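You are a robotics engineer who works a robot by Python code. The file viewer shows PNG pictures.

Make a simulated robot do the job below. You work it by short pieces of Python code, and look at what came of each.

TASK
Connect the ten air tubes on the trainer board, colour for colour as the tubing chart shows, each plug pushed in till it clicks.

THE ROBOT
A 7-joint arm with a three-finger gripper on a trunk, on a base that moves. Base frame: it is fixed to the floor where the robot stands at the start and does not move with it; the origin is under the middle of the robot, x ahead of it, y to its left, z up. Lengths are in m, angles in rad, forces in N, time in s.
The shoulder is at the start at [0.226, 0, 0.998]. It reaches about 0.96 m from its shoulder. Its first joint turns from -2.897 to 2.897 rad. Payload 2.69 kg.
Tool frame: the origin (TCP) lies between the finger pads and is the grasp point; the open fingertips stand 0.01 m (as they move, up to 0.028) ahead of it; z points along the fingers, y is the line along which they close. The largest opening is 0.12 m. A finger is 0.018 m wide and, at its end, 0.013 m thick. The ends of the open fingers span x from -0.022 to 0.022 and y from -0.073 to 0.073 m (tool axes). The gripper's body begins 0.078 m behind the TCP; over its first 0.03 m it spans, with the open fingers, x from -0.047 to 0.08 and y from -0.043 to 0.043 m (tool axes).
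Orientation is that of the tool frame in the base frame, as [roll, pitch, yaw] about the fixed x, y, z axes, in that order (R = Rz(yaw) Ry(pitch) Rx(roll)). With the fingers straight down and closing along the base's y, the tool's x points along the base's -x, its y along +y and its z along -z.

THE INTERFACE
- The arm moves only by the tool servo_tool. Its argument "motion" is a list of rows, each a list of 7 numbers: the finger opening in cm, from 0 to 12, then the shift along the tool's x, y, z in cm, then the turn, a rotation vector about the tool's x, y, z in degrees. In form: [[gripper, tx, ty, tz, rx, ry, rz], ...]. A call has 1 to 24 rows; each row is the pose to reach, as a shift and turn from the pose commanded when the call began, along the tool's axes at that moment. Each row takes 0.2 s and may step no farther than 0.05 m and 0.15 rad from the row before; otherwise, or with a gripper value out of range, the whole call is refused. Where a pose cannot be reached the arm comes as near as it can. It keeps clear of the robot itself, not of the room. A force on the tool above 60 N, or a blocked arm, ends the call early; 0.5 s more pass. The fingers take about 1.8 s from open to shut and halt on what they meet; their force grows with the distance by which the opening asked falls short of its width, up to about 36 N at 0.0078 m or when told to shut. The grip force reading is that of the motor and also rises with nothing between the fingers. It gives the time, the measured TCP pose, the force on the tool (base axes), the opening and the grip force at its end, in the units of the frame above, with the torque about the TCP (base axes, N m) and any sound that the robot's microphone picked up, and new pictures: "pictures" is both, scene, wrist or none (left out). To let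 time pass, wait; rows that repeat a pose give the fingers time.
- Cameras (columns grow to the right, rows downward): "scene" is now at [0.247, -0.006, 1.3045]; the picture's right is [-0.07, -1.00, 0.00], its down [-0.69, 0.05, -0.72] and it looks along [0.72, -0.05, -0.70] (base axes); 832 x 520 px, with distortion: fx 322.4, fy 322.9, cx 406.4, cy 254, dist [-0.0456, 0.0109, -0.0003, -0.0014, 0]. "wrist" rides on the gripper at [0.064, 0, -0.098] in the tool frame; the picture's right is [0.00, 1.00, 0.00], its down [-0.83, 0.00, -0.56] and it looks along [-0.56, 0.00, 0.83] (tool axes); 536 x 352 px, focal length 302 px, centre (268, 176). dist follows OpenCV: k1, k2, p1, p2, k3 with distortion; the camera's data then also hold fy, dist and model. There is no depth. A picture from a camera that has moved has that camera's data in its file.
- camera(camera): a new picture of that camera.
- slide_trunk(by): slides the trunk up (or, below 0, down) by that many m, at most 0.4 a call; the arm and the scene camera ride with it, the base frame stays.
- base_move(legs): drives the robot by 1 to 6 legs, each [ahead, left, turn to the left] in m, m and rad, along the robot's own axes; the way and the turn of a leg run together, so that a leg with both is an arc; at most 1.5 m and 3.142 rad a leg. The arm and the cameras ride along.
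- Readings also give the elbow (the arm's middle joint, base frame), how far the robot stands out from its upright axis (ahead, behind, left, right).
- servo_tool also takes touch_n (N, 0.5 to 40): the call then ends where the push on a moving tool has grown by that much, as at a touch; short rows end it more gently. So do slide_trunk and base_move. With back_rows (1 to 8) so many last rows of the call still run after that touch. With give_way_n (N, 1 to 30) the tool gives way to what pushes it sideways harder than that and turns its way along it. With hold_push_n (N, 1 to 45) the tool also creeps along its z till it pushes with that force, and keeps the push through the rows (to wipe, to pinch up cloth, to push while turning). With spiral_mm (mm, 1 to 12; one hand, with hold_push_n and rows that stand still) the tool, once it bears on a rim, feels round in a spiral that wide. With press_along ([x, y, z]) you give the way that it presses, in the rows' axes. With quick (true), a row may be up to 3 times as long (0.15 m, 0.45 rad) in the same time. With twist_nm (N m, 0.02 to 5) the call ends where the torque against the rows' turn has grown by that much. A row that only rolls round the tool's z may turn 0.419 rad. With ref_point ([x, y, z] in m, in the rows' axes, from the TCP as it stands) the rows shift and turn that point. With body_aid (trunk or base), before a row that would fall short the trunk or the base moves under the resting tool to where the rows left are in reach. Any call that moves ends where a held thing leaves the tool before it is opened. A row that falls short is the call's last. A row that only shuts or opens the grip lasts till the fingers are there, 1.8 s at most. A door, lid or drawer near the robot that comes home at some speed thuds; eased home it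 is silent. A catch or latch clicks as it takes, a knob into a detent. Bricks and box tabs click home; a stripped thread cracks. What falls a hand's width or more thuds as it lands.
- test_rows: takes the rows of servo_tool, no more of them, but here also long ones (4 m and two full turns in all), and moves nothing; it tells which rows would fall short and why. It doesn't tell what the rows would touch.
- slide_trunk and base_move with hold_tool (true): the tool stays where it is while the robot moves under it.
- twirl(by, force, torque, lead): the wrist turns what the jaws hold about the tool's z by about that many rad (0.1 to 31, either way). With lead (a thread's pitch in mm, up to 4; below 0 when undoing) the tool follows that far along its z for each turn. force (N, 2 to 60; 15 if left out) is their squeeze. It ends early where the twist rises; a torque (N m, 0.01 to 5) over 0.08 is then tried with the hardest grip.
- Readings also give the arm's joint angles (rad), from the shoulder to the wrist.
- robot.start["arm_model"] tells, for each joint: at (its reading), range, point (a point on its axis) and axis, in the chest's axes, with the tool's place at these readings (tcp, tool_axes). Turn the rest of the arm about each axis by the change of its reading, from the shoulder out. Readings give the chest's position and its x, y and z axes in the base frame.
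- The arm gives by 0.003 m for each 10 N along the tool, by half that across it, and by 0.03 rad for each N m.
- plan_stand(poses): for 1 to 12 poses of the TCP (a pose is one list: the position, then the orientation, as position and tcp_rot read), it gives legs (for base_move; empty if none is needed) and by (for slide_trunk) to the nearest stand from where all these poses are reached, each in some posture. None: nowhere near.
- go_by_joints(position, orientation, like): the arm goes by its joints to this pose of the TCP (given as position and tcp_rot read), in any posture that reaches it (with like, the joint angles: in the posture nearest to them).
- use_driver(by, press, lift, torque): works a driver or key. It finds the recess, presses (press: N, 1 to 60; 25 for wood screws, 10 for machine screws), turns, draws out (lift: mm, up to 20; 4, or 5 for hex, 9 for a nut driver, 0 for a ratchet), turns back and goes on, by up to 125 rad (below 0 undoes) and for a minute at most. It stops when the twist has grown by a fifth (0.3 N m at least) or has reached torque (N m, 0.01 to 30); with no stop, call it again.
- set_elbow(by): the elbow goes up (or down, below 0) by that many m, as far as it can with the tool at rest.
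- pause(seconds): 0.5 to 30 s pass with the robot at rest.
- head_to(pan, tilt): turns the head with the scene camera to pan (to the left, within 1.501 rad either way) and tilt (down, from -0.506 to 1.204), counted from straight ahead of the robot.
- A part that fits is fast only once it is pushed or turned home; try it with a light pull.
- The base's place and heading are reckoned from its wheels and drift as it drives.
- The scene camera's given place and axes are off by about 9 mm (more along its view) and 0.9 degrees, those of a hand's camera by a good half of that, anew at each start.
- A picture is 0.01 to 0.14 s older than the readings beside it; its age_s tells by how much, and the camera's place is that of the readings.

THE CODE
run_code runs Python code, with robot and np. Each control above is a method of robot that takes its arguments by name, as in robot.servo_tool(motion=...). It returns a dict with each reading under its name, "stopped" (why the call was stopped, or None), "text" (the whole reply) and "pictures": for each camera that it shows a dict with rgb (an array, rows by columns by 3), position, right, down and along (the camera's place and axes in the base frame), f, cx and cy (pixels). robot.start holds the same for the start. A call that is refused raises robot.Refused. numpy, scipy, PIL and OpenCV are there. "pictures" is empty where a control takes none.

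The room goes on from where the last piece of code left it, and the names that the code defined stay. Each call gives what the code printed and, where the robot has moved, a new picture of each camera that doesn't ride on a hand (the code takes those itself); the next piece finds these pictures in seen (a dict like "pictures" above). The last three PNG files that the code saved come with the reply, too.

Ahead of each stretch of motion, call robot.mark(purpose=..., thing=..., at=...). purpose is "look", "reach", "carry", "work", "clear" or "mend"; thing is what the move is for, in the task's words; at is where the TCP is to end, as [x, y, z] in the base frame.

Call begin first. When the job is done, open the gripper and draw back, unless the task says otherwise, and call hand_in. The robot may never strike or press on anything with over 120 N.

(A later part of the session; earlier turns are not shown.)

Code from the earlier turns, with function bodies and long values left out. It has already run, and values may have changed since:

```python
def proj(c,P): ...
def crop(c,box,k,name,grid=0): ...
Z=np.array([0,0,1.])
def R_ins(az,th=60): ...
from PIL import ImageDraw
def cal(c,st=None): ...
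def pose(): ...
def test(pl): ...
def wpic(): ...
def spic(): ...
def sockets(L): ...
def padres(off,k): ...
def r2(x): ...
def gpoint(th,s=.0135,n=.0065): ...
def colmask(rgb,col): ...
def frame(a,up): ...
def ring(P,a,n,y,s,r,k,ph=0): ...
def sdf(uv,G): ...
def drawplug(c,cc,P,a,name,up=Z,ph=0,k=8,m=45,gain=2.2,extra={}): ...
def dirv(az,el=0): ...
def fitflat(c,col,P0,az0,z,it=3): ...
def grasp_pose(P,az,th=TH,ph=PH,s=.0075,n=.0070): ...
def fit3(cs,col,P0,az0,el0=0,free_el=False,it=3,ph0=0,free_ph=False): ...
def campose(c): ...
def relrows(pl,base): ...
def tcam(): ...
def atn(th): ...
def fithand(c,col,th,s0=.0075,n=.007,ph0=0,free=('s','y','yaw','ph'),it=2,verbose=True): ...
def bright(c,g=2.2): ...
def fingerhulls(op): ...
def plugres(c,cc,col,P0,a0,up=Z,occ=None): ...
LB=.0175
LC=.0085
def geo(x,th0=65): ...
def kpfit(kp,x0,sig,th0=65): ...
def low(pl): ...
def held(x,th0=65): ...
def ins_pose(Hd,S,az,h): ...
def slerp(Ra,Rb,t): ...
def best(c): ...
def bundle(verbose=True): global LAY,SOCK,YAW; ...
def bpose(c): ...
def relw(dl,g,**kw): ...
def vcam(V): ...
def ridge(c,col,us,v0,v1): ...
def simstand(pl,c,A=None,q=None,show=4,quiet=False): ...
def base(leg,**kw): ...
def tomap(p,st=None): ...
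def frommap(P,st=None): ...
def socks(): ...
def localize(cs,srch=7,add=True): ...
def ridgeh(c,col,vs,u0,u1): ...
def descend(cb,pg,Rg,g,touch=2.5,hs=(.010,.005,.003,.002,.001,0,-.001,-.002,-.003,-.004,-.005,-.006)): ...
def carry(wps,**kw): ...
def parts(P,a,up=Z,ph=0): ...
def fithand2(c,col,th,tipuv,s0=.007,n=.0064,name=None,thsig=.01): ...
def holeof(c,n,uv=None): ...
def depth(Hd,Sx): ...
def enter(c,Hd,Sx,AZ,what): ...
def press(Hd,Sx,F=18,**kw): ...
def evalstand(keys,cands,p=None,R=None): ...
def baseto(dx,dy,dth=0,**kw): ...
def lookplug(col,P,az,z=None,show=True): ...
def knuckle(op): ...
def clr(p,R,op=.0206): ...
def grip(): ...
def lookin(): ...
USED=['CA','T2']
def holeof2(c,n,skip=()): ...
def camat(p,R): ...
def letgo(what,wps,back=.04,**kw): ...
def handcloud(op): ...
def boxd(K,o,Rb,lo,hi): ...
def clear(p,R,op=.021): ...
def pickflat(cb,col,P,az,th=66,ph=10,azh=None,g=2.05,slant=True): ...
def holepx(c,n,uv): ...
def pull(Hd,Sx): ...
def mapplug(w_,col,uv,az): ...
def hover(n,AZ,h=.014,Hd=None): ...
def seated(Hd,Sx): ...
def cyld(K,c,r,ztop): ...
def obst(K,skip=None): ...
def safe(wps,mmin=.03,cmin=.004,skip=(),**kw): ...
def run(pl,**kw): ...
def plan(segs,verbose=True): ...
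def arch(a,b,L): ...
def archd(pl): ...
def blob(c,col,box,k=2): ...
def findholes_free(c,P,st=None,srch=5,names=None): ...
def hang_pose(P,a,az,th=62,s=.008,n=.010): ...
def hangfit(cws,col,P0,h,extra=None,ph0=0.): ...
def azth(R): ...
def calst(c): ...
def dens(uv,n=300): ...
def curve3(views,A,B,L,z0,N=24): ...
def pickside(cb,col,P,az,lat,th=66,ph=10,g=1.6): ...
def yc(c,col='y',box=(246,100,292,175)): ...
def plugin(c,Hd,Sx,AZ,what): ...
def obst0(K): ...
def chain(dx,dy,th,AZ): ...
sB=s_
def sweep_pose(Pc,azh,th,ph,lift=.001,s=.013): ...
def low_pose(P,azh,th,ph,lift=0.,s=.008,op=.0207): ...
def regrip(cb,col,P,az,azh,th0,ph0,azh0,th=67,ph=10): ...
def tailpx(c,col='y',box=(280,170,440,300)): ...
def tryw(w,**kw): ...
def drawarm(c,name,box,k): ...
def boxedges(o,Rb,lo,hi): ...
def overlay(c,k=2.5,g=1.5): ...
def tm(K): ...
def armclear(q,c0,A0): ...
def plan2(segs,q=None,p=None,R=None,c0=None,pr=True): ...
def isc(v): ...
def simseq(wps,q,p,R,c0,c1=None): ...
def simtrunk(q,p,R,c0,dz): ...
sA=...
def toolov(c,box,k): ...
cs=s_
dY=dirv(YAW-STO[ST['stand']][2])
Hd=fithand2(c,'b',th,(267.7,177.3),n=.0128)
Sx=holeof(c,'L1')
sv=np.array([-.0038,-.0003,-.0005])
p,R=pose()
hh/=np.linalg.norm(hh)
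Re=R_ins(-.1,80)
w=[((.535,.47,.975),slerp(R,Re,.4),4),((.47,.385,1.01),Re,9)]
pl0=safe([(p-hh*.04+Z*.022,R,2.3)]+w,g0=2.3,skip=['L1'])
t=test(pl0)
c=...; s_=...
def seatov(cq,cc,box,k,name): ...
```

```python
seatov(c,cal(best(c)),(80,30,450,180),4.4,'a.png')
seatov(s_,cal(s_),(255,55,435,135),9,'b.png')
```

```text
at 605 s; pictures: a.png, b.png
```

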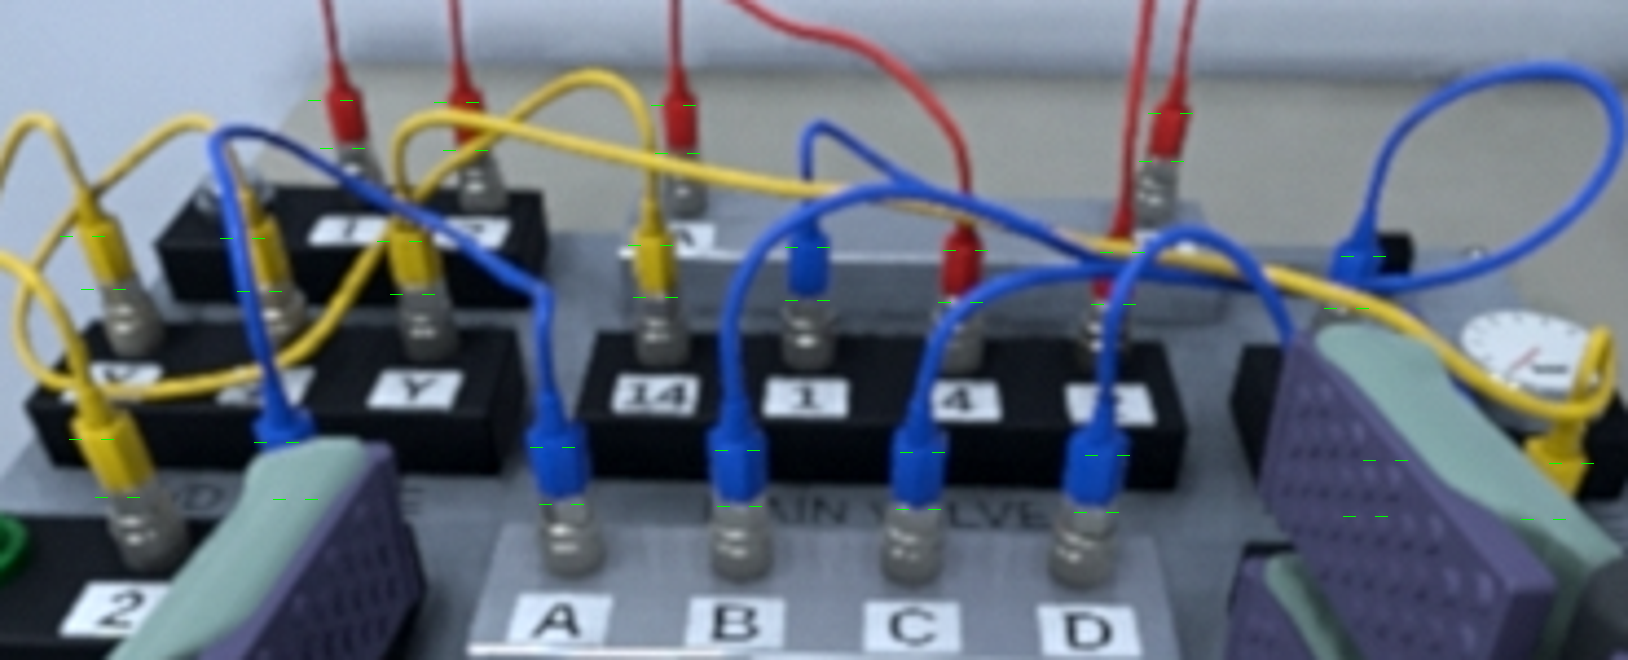

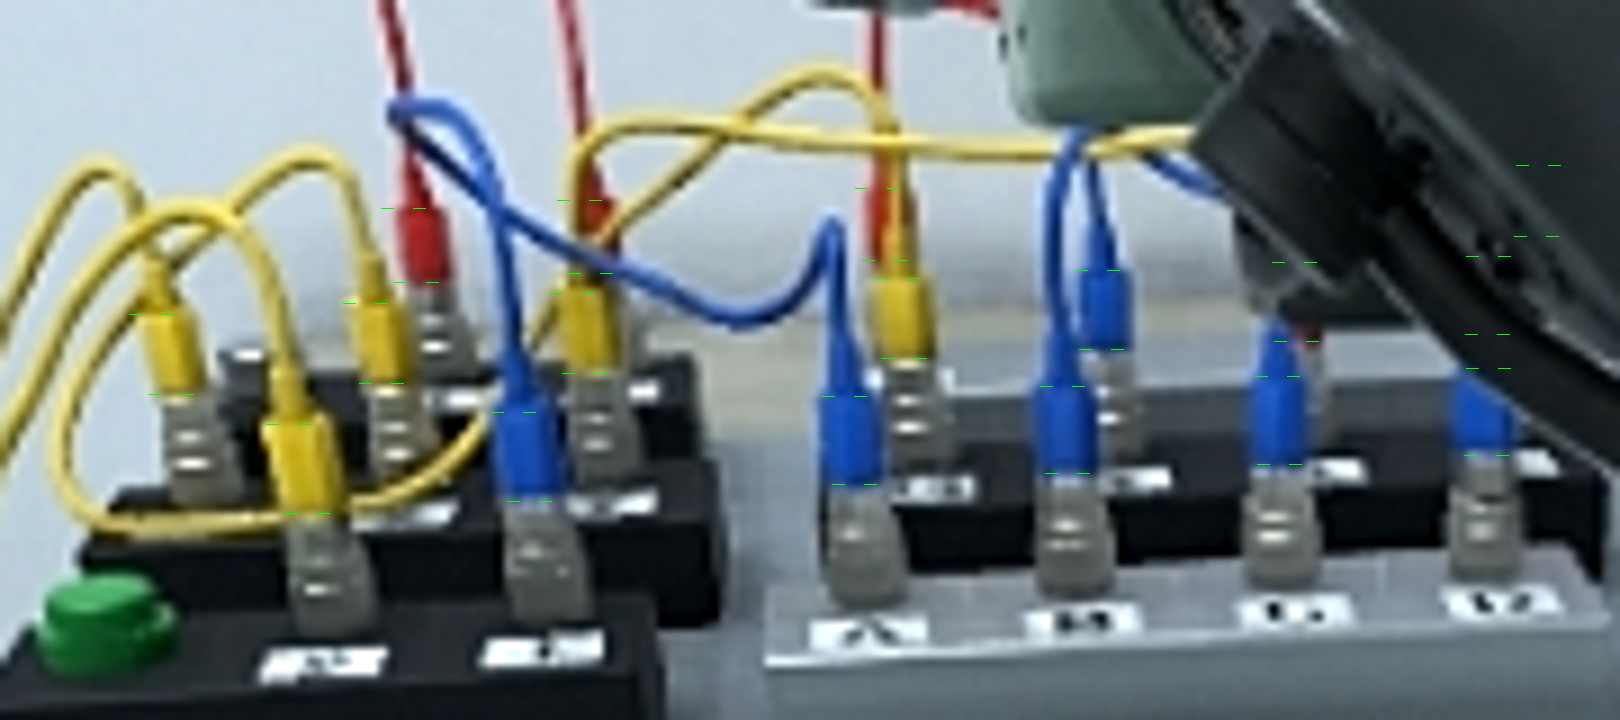

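Request:
hand_in()

```text
Handed in.
```

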